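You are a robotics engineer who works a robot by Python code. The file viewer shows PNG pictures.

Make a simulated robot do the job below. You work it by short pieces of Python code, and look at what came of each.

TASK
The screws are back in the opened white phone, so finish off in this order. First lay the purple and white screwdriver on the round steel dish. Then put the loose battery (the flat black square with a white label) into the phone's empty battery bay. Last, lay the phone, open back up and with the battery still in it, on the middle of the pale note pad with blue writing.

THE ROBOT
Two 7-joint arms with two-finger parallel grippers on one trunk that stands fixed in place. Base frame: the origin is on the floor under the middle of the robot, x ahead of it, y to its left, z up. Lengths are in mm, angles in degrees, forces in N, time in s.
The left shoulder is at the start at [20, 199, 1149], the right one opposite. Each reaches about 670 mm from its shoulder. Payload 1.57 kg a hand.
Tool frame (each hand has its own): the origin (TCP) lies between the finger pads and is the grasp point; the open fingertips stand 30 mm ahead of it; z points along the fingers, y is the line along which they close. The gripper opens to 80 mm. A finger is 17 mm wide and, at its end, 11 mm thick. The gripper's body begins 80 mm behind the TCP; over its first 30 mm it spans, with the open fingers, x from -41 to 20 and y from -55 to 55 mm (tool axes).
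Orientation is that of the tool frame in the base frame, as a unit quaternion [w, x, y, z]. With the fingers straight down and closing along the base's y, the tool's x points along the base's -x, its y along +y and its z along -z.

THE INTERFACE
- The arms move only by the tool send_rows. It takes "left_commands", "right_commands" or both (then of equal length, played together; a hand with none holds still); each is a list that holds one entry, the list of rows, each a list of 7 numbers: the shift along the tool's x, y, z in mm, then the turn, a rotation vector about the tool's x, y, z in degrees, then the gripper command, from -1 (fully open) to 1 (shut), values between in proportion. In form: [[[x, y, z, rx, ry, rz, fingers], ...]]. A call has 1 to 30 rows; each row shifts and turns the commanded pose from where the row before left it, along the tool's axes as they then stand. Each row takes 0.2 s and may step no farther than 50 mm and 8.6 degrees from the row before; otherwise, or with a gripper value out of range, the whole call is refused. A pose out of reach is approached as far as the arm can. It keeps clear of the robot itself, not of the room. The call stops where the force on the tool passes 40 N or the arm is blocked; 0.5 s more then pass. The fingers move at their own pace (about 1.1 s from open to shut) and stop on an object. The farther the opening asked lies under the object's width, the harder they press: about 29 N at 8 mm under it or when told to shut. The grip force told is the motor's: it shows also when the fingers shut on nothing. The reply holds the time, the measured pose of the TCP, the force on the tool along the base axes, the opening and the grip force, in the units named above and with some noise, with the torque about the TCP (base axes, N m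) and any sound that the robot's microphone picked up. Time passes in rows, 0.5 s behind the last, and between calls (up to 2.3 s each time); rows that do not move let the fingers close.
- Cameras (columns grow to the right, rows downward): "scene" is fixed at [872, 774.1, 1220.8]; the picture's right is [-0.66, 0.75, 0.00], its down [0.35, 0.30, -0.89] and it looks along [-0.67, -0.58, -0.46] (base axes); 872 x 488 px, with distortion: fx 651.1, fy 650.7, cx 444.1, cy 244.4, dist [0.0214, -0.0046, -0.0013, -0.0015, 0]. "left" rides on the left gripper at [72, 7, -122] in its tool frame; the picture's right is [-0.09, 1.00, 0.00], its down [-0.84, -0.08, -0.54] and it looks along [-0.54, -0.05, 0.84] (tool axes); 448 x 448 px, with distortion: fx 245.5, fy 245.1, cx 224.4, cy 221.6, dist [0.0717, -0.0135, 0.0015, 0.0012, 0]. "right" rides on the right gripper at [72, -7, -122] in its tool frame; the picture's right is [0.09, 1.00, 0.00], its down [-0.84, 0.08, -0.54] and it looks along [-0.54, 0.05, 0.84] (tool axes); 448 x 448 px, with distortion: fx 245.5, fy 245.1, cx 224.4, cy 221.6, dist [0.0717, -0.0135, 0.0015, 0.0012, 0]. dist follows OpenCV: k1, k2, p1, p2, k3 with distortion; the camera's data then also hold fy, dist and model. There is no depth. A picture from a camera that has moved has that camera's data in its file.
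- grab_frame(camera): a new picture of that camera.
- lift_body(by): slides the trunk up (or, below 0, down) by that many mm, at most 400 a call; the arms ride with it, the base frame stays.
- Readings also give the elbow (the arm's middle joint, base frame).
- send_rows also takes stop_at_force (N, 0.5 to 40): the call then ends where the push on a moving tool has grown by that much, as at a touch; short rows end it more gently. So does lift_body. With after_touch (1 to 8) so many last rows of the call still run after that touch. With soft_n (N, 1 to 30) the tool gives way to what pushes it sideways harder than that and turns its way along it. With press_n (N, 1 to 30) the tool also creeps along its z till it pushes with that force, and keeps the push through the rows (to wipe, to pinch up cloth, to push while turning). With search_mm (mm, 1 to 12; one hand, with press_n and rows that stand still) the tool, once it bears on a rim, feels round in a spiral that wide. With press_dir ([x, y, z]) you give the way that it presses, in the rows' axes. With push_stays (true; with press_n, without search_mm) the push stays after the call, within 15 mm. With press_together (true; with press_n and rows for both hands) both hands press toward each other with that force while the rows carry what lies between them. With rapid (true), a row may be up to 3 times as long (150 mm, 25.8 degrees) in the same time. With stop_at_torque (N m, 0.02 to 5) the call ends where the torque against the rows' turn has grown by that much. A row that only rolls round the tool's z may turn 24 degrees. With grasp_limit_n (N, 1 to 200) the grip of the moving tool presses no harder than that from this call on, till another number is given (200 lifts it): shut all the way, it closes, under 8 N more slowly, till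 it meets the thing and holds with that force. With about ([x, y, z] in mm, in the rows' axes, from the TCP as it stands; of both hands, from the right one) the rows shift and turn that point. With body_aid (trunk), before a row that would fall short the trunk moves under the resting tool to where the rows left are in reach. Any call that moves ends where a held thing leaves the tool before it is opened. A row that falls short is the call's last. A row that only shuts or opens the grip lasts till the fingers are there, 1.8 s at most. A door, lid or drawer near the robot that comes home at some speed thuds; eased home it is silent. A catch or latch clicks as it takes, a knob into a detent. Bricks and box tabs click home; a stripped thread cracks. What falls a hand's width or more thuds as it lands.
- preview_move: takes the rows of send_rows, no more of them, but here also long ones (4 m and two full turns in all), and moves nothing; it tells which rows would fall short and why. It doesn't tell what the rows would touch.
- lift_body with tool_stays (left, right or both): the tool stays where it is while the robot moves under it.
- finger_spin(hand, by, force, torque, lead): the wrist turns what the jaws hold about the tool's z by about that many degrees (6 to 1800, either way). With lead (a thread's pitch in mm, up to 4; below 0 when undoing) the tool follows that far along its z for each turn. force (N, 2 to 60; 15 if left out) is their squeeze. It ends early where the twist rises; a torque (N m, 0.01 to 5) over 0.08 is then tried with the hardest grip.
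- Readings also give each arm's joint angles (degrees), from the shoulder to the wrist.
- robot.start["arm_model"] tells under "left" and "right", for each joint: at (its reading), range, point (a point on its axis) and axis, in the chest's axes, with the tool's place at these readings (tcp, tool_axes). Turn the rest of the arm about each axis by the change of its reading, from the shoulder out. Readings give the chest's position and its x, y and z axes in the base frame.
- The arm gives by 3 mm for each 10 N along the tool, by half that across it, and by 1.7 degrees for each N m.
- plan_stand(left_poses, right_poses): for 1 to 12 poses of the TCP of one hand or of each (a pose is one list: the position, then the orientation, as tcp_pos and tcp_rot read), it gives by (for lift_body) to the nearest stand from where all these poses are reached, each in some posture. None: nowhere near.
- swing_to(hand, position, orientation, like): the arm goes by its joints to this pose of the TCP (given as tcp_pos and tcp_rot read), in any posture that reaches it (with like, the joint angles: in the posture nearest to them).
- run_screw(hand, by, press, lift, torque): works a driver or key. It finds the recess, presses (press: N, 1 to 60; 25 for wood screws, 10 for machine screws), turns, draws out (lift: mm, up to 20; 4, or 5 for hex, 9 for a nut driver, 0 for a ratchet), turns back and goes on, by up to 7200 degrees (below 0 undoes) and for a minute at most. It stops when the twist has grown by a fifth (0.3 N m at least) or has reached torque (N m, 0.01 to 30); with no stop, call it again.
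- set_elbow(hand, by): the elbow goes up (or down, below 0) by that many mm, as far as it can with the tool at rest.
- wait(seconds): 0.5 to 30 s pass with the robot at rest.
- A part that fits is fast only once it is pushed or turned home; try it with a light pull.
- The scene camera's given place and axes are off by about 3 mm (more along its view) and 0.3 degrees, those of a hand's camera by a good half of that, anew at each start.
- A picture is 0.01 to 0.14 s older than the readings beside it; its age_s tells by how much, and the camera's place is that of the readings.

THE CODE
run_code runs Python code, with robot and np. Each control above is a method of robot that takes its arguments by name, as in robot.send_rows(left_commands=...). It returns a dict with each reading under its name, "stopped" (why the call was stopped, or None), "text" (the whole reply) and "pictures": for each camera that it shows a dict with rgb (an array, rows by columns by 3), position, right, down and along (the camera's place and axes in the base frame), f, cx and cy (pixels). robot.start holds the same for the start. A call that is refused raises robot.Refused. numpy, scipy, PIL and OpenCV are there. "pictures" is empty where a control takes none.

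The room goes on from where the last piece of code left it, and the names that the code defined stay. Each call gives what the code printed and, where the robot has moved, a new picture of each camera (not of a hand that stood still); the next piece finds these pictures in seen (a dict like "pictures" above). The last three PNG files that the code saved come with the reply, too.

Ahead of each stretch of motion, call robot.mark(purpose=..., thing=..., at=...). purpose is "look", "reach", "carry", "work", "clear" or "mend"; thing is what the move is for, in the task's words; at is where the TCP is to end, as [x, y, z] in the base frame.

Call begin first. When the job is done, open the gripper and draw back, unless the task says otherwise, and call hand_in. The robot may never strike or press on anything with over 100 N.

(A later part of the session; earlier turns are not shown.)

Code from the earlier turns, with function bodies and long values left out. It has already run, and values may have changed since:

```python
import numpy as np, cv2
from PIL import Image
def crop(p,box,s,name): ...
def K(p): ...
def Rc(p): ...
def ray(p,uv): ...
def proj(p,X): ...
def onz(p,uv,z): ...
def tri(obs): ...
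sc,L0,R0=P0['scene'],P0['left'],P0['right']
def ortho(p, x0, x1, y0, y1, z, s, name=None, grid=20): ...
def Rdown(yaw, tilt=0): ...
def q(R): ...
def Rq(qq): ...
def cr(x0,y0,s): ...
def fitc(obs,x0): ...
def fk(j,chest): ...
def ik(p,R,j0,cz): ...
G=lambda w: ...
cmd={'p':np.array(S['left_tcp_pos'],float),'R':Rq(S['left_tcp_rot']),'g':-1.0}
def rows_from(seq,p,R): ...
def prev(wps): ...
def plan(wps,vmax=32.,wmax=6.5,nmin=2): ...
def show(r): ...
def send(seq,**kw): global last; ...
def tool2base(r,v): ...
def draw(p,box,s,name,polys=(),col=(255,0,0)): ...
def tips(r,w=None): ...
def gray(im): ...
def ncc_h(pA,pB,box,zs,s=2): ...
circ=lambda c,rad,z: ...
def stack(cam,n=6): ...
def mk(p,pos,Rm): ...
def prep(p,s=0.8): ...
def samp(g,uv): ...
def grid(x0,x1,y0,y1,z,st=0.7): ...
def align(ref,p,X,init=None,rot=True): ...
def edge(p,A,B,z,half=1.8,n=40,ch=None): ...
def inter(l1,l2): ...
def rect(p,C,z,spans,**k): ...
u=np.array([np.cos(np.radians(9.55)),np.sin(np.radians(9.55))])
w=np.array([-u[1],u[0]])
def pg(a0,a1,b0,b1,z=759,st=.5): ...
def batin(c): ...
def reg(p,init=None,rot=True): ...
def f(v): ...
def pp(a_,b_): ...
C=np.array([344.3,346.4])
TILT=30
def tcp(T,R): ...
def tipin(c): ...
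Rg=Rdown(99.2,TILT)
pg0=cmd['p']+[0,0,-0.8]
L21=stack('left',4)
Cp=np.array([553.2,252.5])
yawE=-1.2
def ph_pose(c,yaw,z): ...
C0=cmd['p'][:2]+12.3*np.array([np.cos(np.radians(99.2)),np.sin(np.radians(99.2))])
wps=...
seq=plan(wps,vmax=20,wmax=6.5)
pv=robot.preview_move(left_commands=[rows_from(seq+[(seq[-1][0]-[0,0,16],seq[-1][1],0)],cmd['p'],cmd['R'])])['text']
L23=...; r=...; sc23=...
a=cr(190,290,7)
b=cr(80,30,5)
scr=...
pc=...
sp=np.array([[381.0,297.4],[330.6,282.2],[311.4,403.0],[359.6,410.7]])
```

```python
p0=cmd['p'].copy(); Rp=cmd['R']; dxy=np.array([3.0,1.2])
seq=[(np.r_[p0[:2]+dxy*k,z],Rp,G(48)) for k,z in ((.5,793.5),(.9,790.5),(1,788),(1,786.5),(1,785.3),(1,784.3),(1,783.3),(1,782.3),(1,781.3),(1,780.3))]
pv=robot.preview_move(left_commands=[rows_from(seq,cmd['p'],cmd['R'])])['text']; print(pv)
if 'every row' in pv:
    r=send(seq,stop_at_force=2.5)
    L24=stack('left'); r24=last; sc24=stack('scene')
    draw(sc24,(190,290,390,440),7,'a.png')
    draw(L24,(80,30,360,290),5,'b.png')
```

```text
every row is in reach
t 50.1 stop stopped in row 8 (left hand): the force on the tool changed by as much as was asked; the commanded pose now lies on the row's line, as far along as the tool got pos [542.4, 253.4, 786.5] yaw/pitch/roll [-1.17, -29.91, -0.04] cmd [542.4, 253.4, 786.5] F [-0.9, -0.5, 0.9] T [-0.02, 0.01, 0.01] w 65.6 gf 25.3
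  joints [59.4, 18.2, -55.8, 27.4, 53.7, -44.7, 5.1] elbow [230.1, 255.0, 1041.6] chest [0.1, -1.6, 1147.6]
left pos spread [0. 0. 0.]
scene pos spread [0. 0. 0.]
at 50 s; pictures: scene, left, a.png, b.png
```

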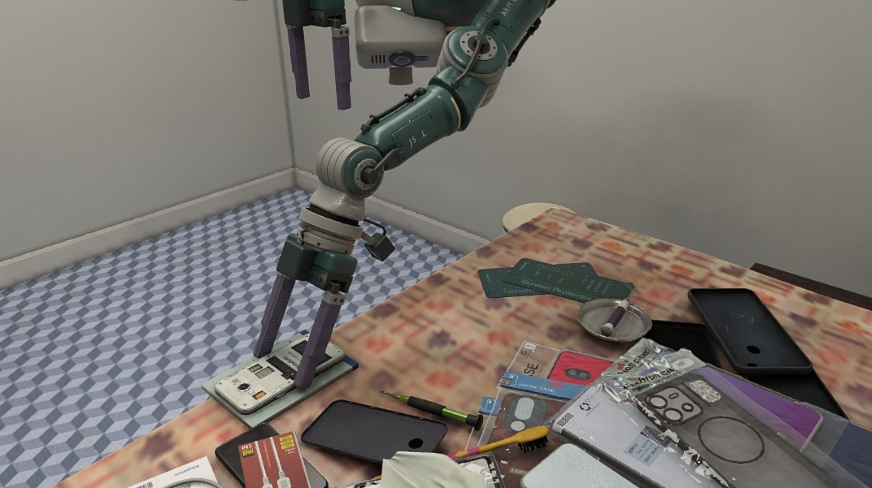

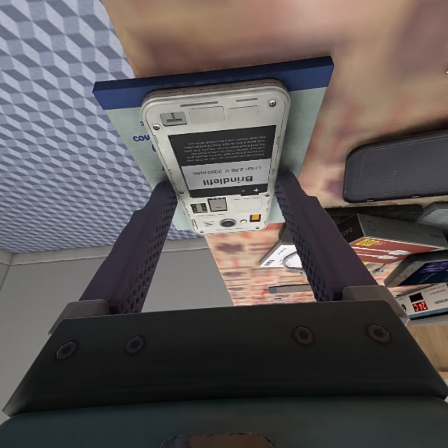

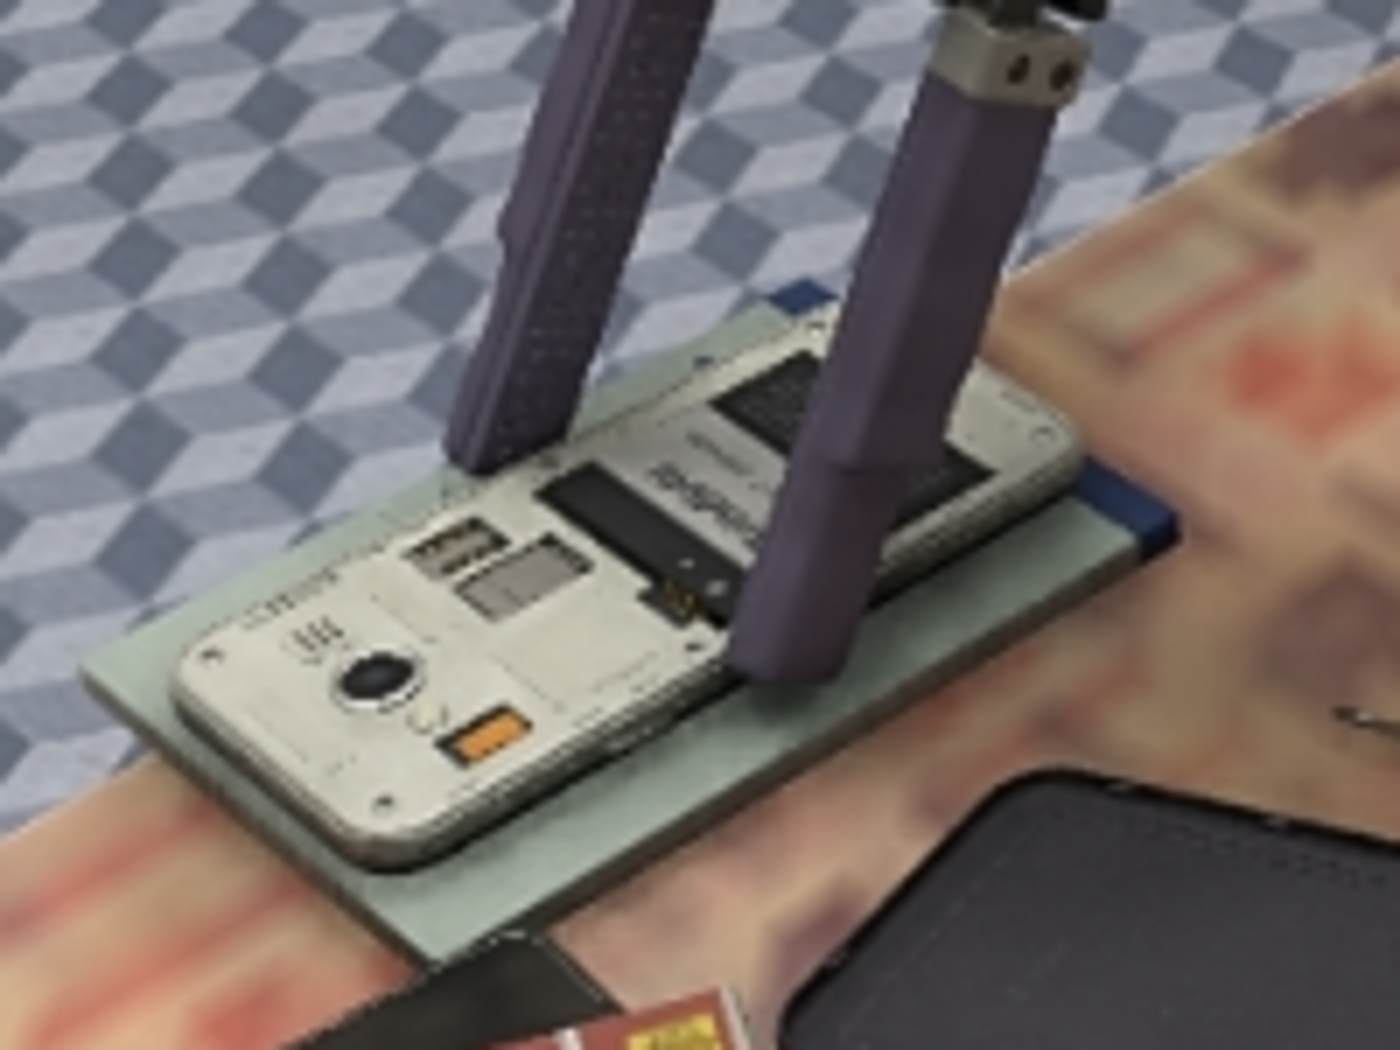

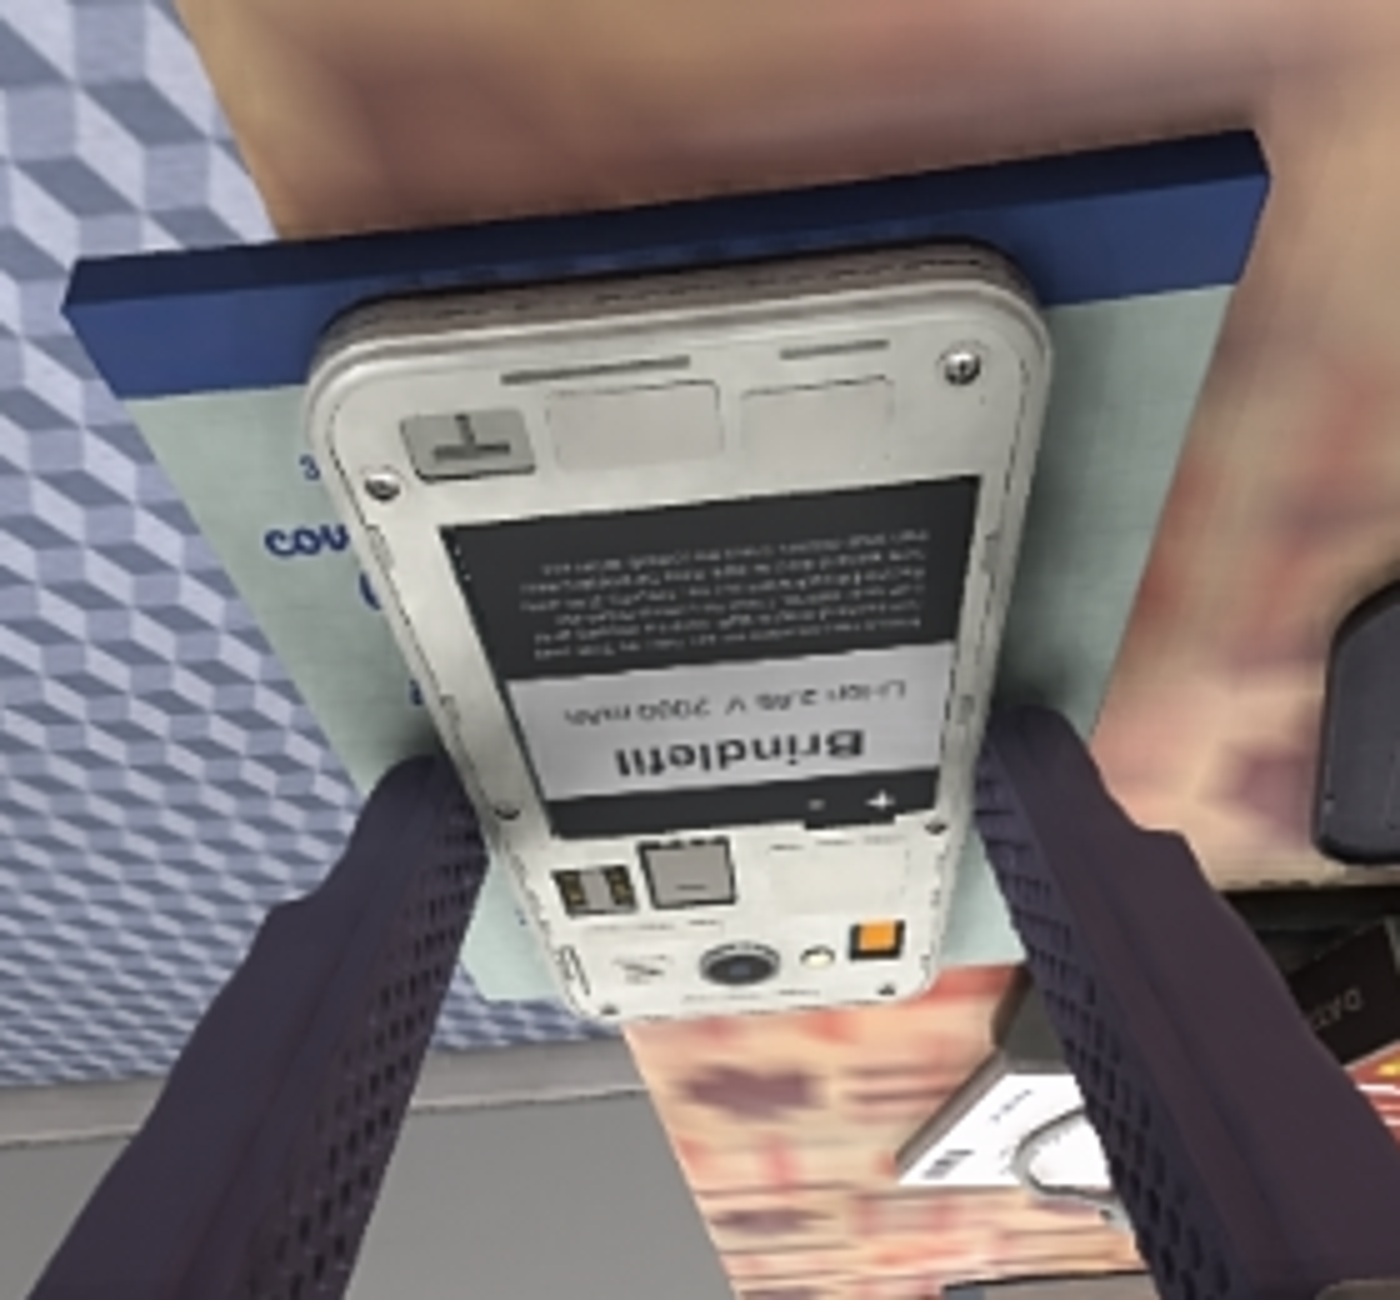

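```python
cmd['R']=Rp; cmd['p']=np.r_[p0[:2]+dxy,784.3]
robot.mark(purpose='clear',thing='white phone',at=[450,262,900])
r=send([(cmd['p'],Rp,-1.0)])
if r['left_width']>76:
    r=send(plan([(cmd['p']+[-8,0,22],Rp,80),([500,256,860],Rdown(-1,24),80),([450,262,900],Rdown(0,15),80)],vmax=26))
Lf=stack('left'); scf=stack('scene')
ortho(Lf,465,640,185,325,760,6,'a.png',10)
draw(scf,(190,230,680,440),3,'b.png')
draw(scf,(565,270,665,355),12,'c.png')
```

```text
t 50.9 stop None pos [542.4, 253.4, 786.5] yaw/pitch/roll [-1.17, -29.91, -0.04] cmd [543.9, 254.0, 784.3] F [0.2, -0.2, -0.2] T [-0.02, 0.01, 0.0] w 79.7 gf 0.0
  joints [59.4, 18.2, -55.7, 27.4, 53.7, -44.7, 5.1] elbow [230.1, 255.0, 1041.6] chest [0.1, -1.6, 1147.7]
t 53.0 stop None pos [449.2, 261.3, 901.4] yaw/pitch/roll [0.1, -14.93, 0.1] cmd [450.0, 262.0, 900.0] F [0.9, 0.4, -0.1] T [0.04, 0.02, 0.01] w 79.7 gf 0.1
  joints [60.7, 43.0, -53.0, 81.8, 59.1, -88.9, 28.8] elbow [196.2, 346.6, 1070.8] chest [0.1, -1.6, 1147.7]
left pos spread [0. 0. 0.]
scene pos spread [0. 0. 0.]
at 53 s; pictures: scene, left, a.png, b.png, c.png
```

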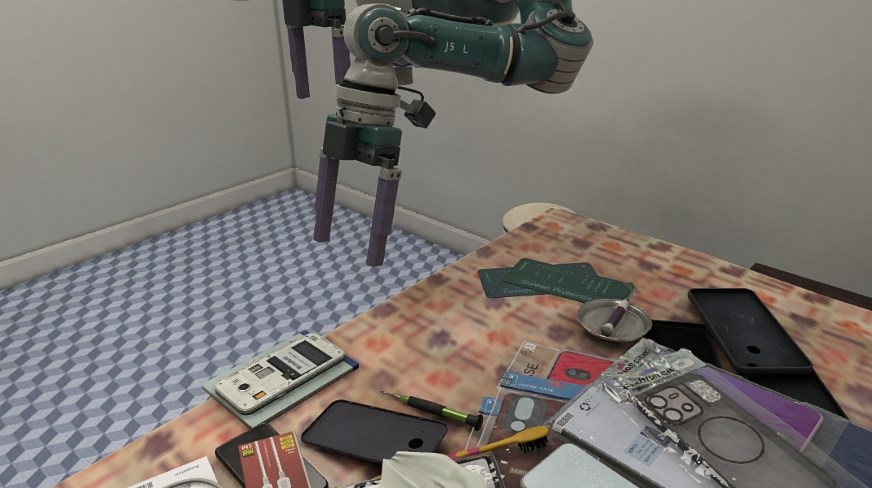

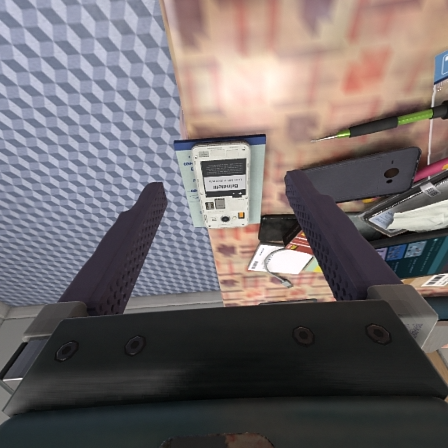

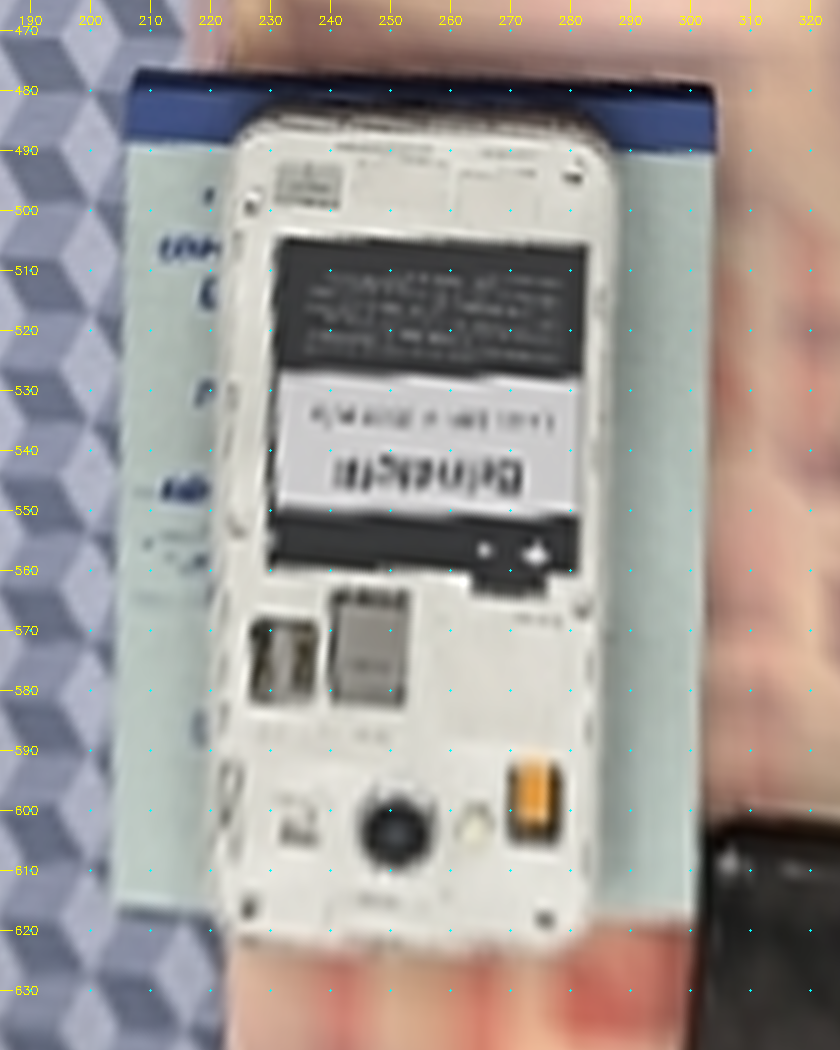

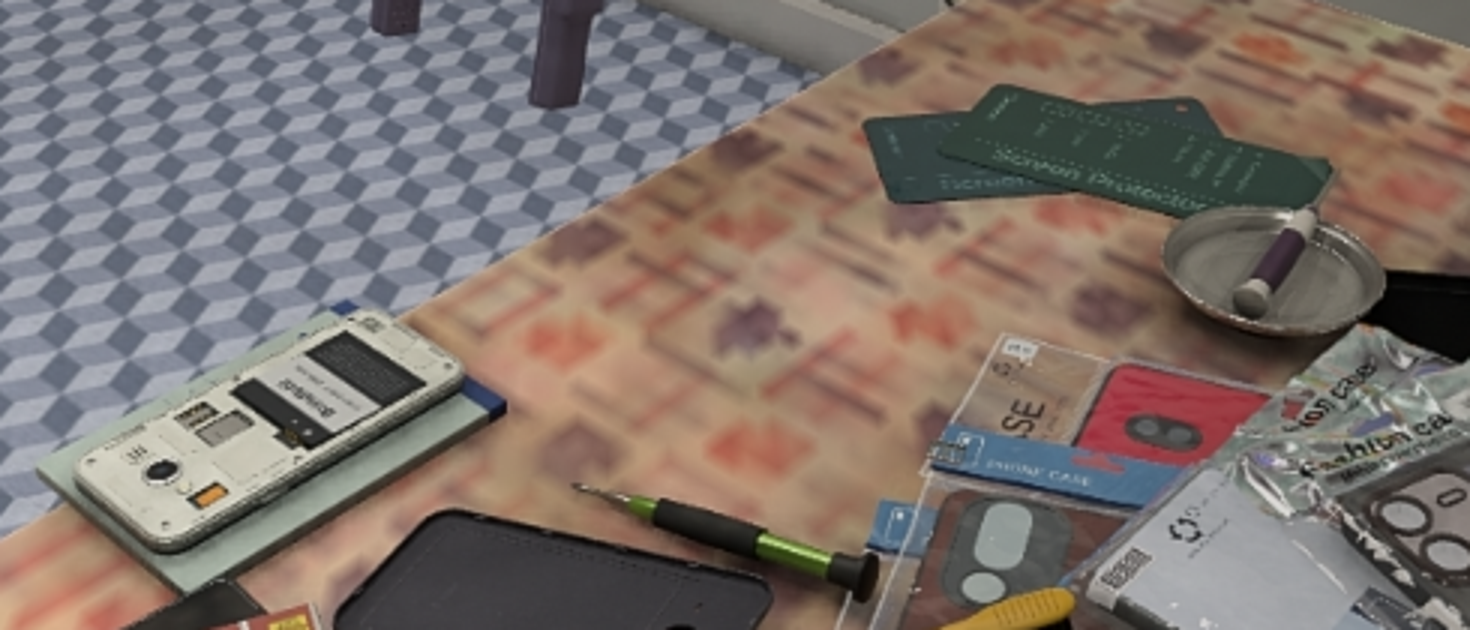

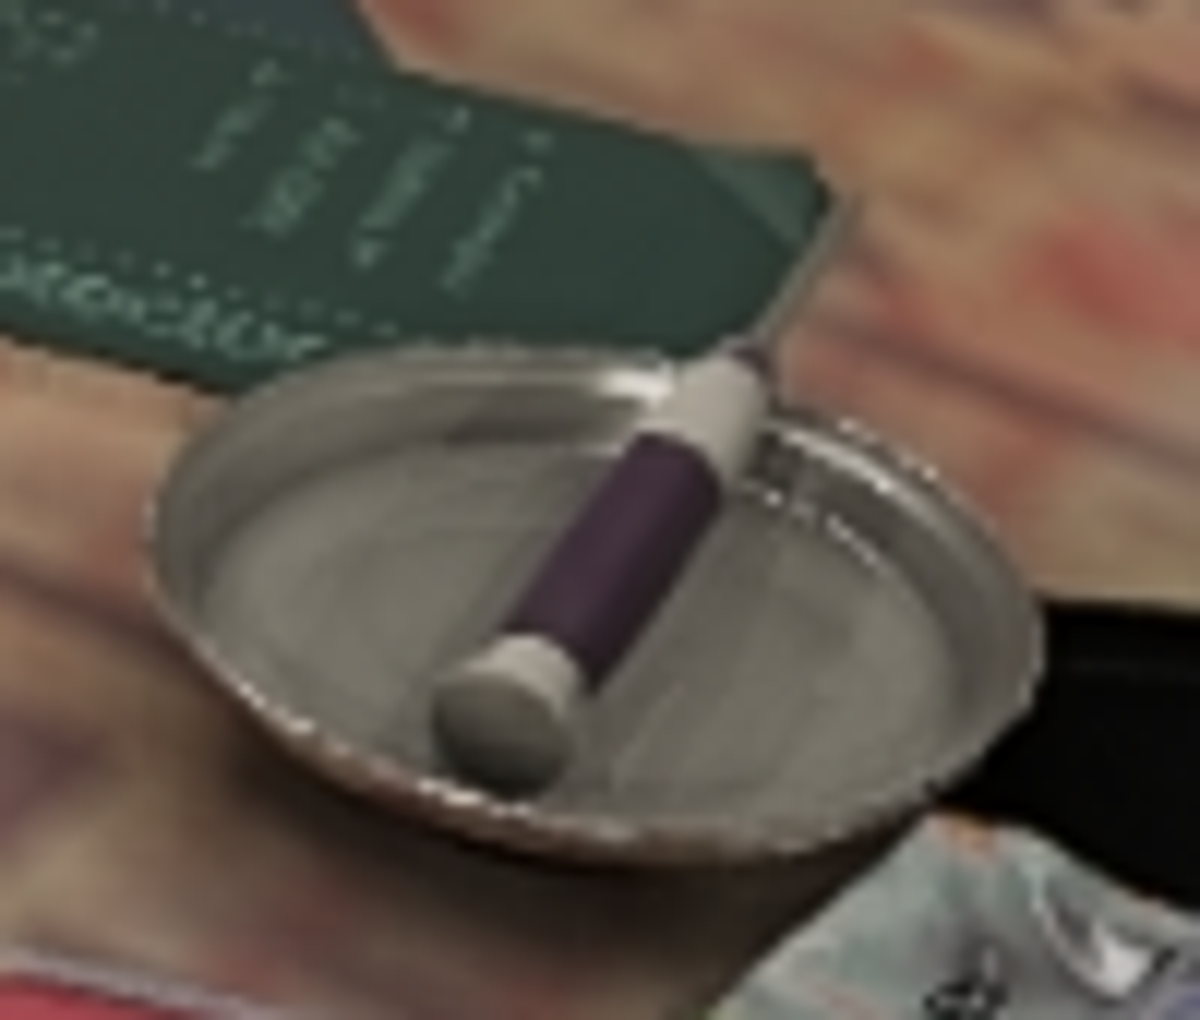

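Request:
hand_in()

```text
Handed in.
```

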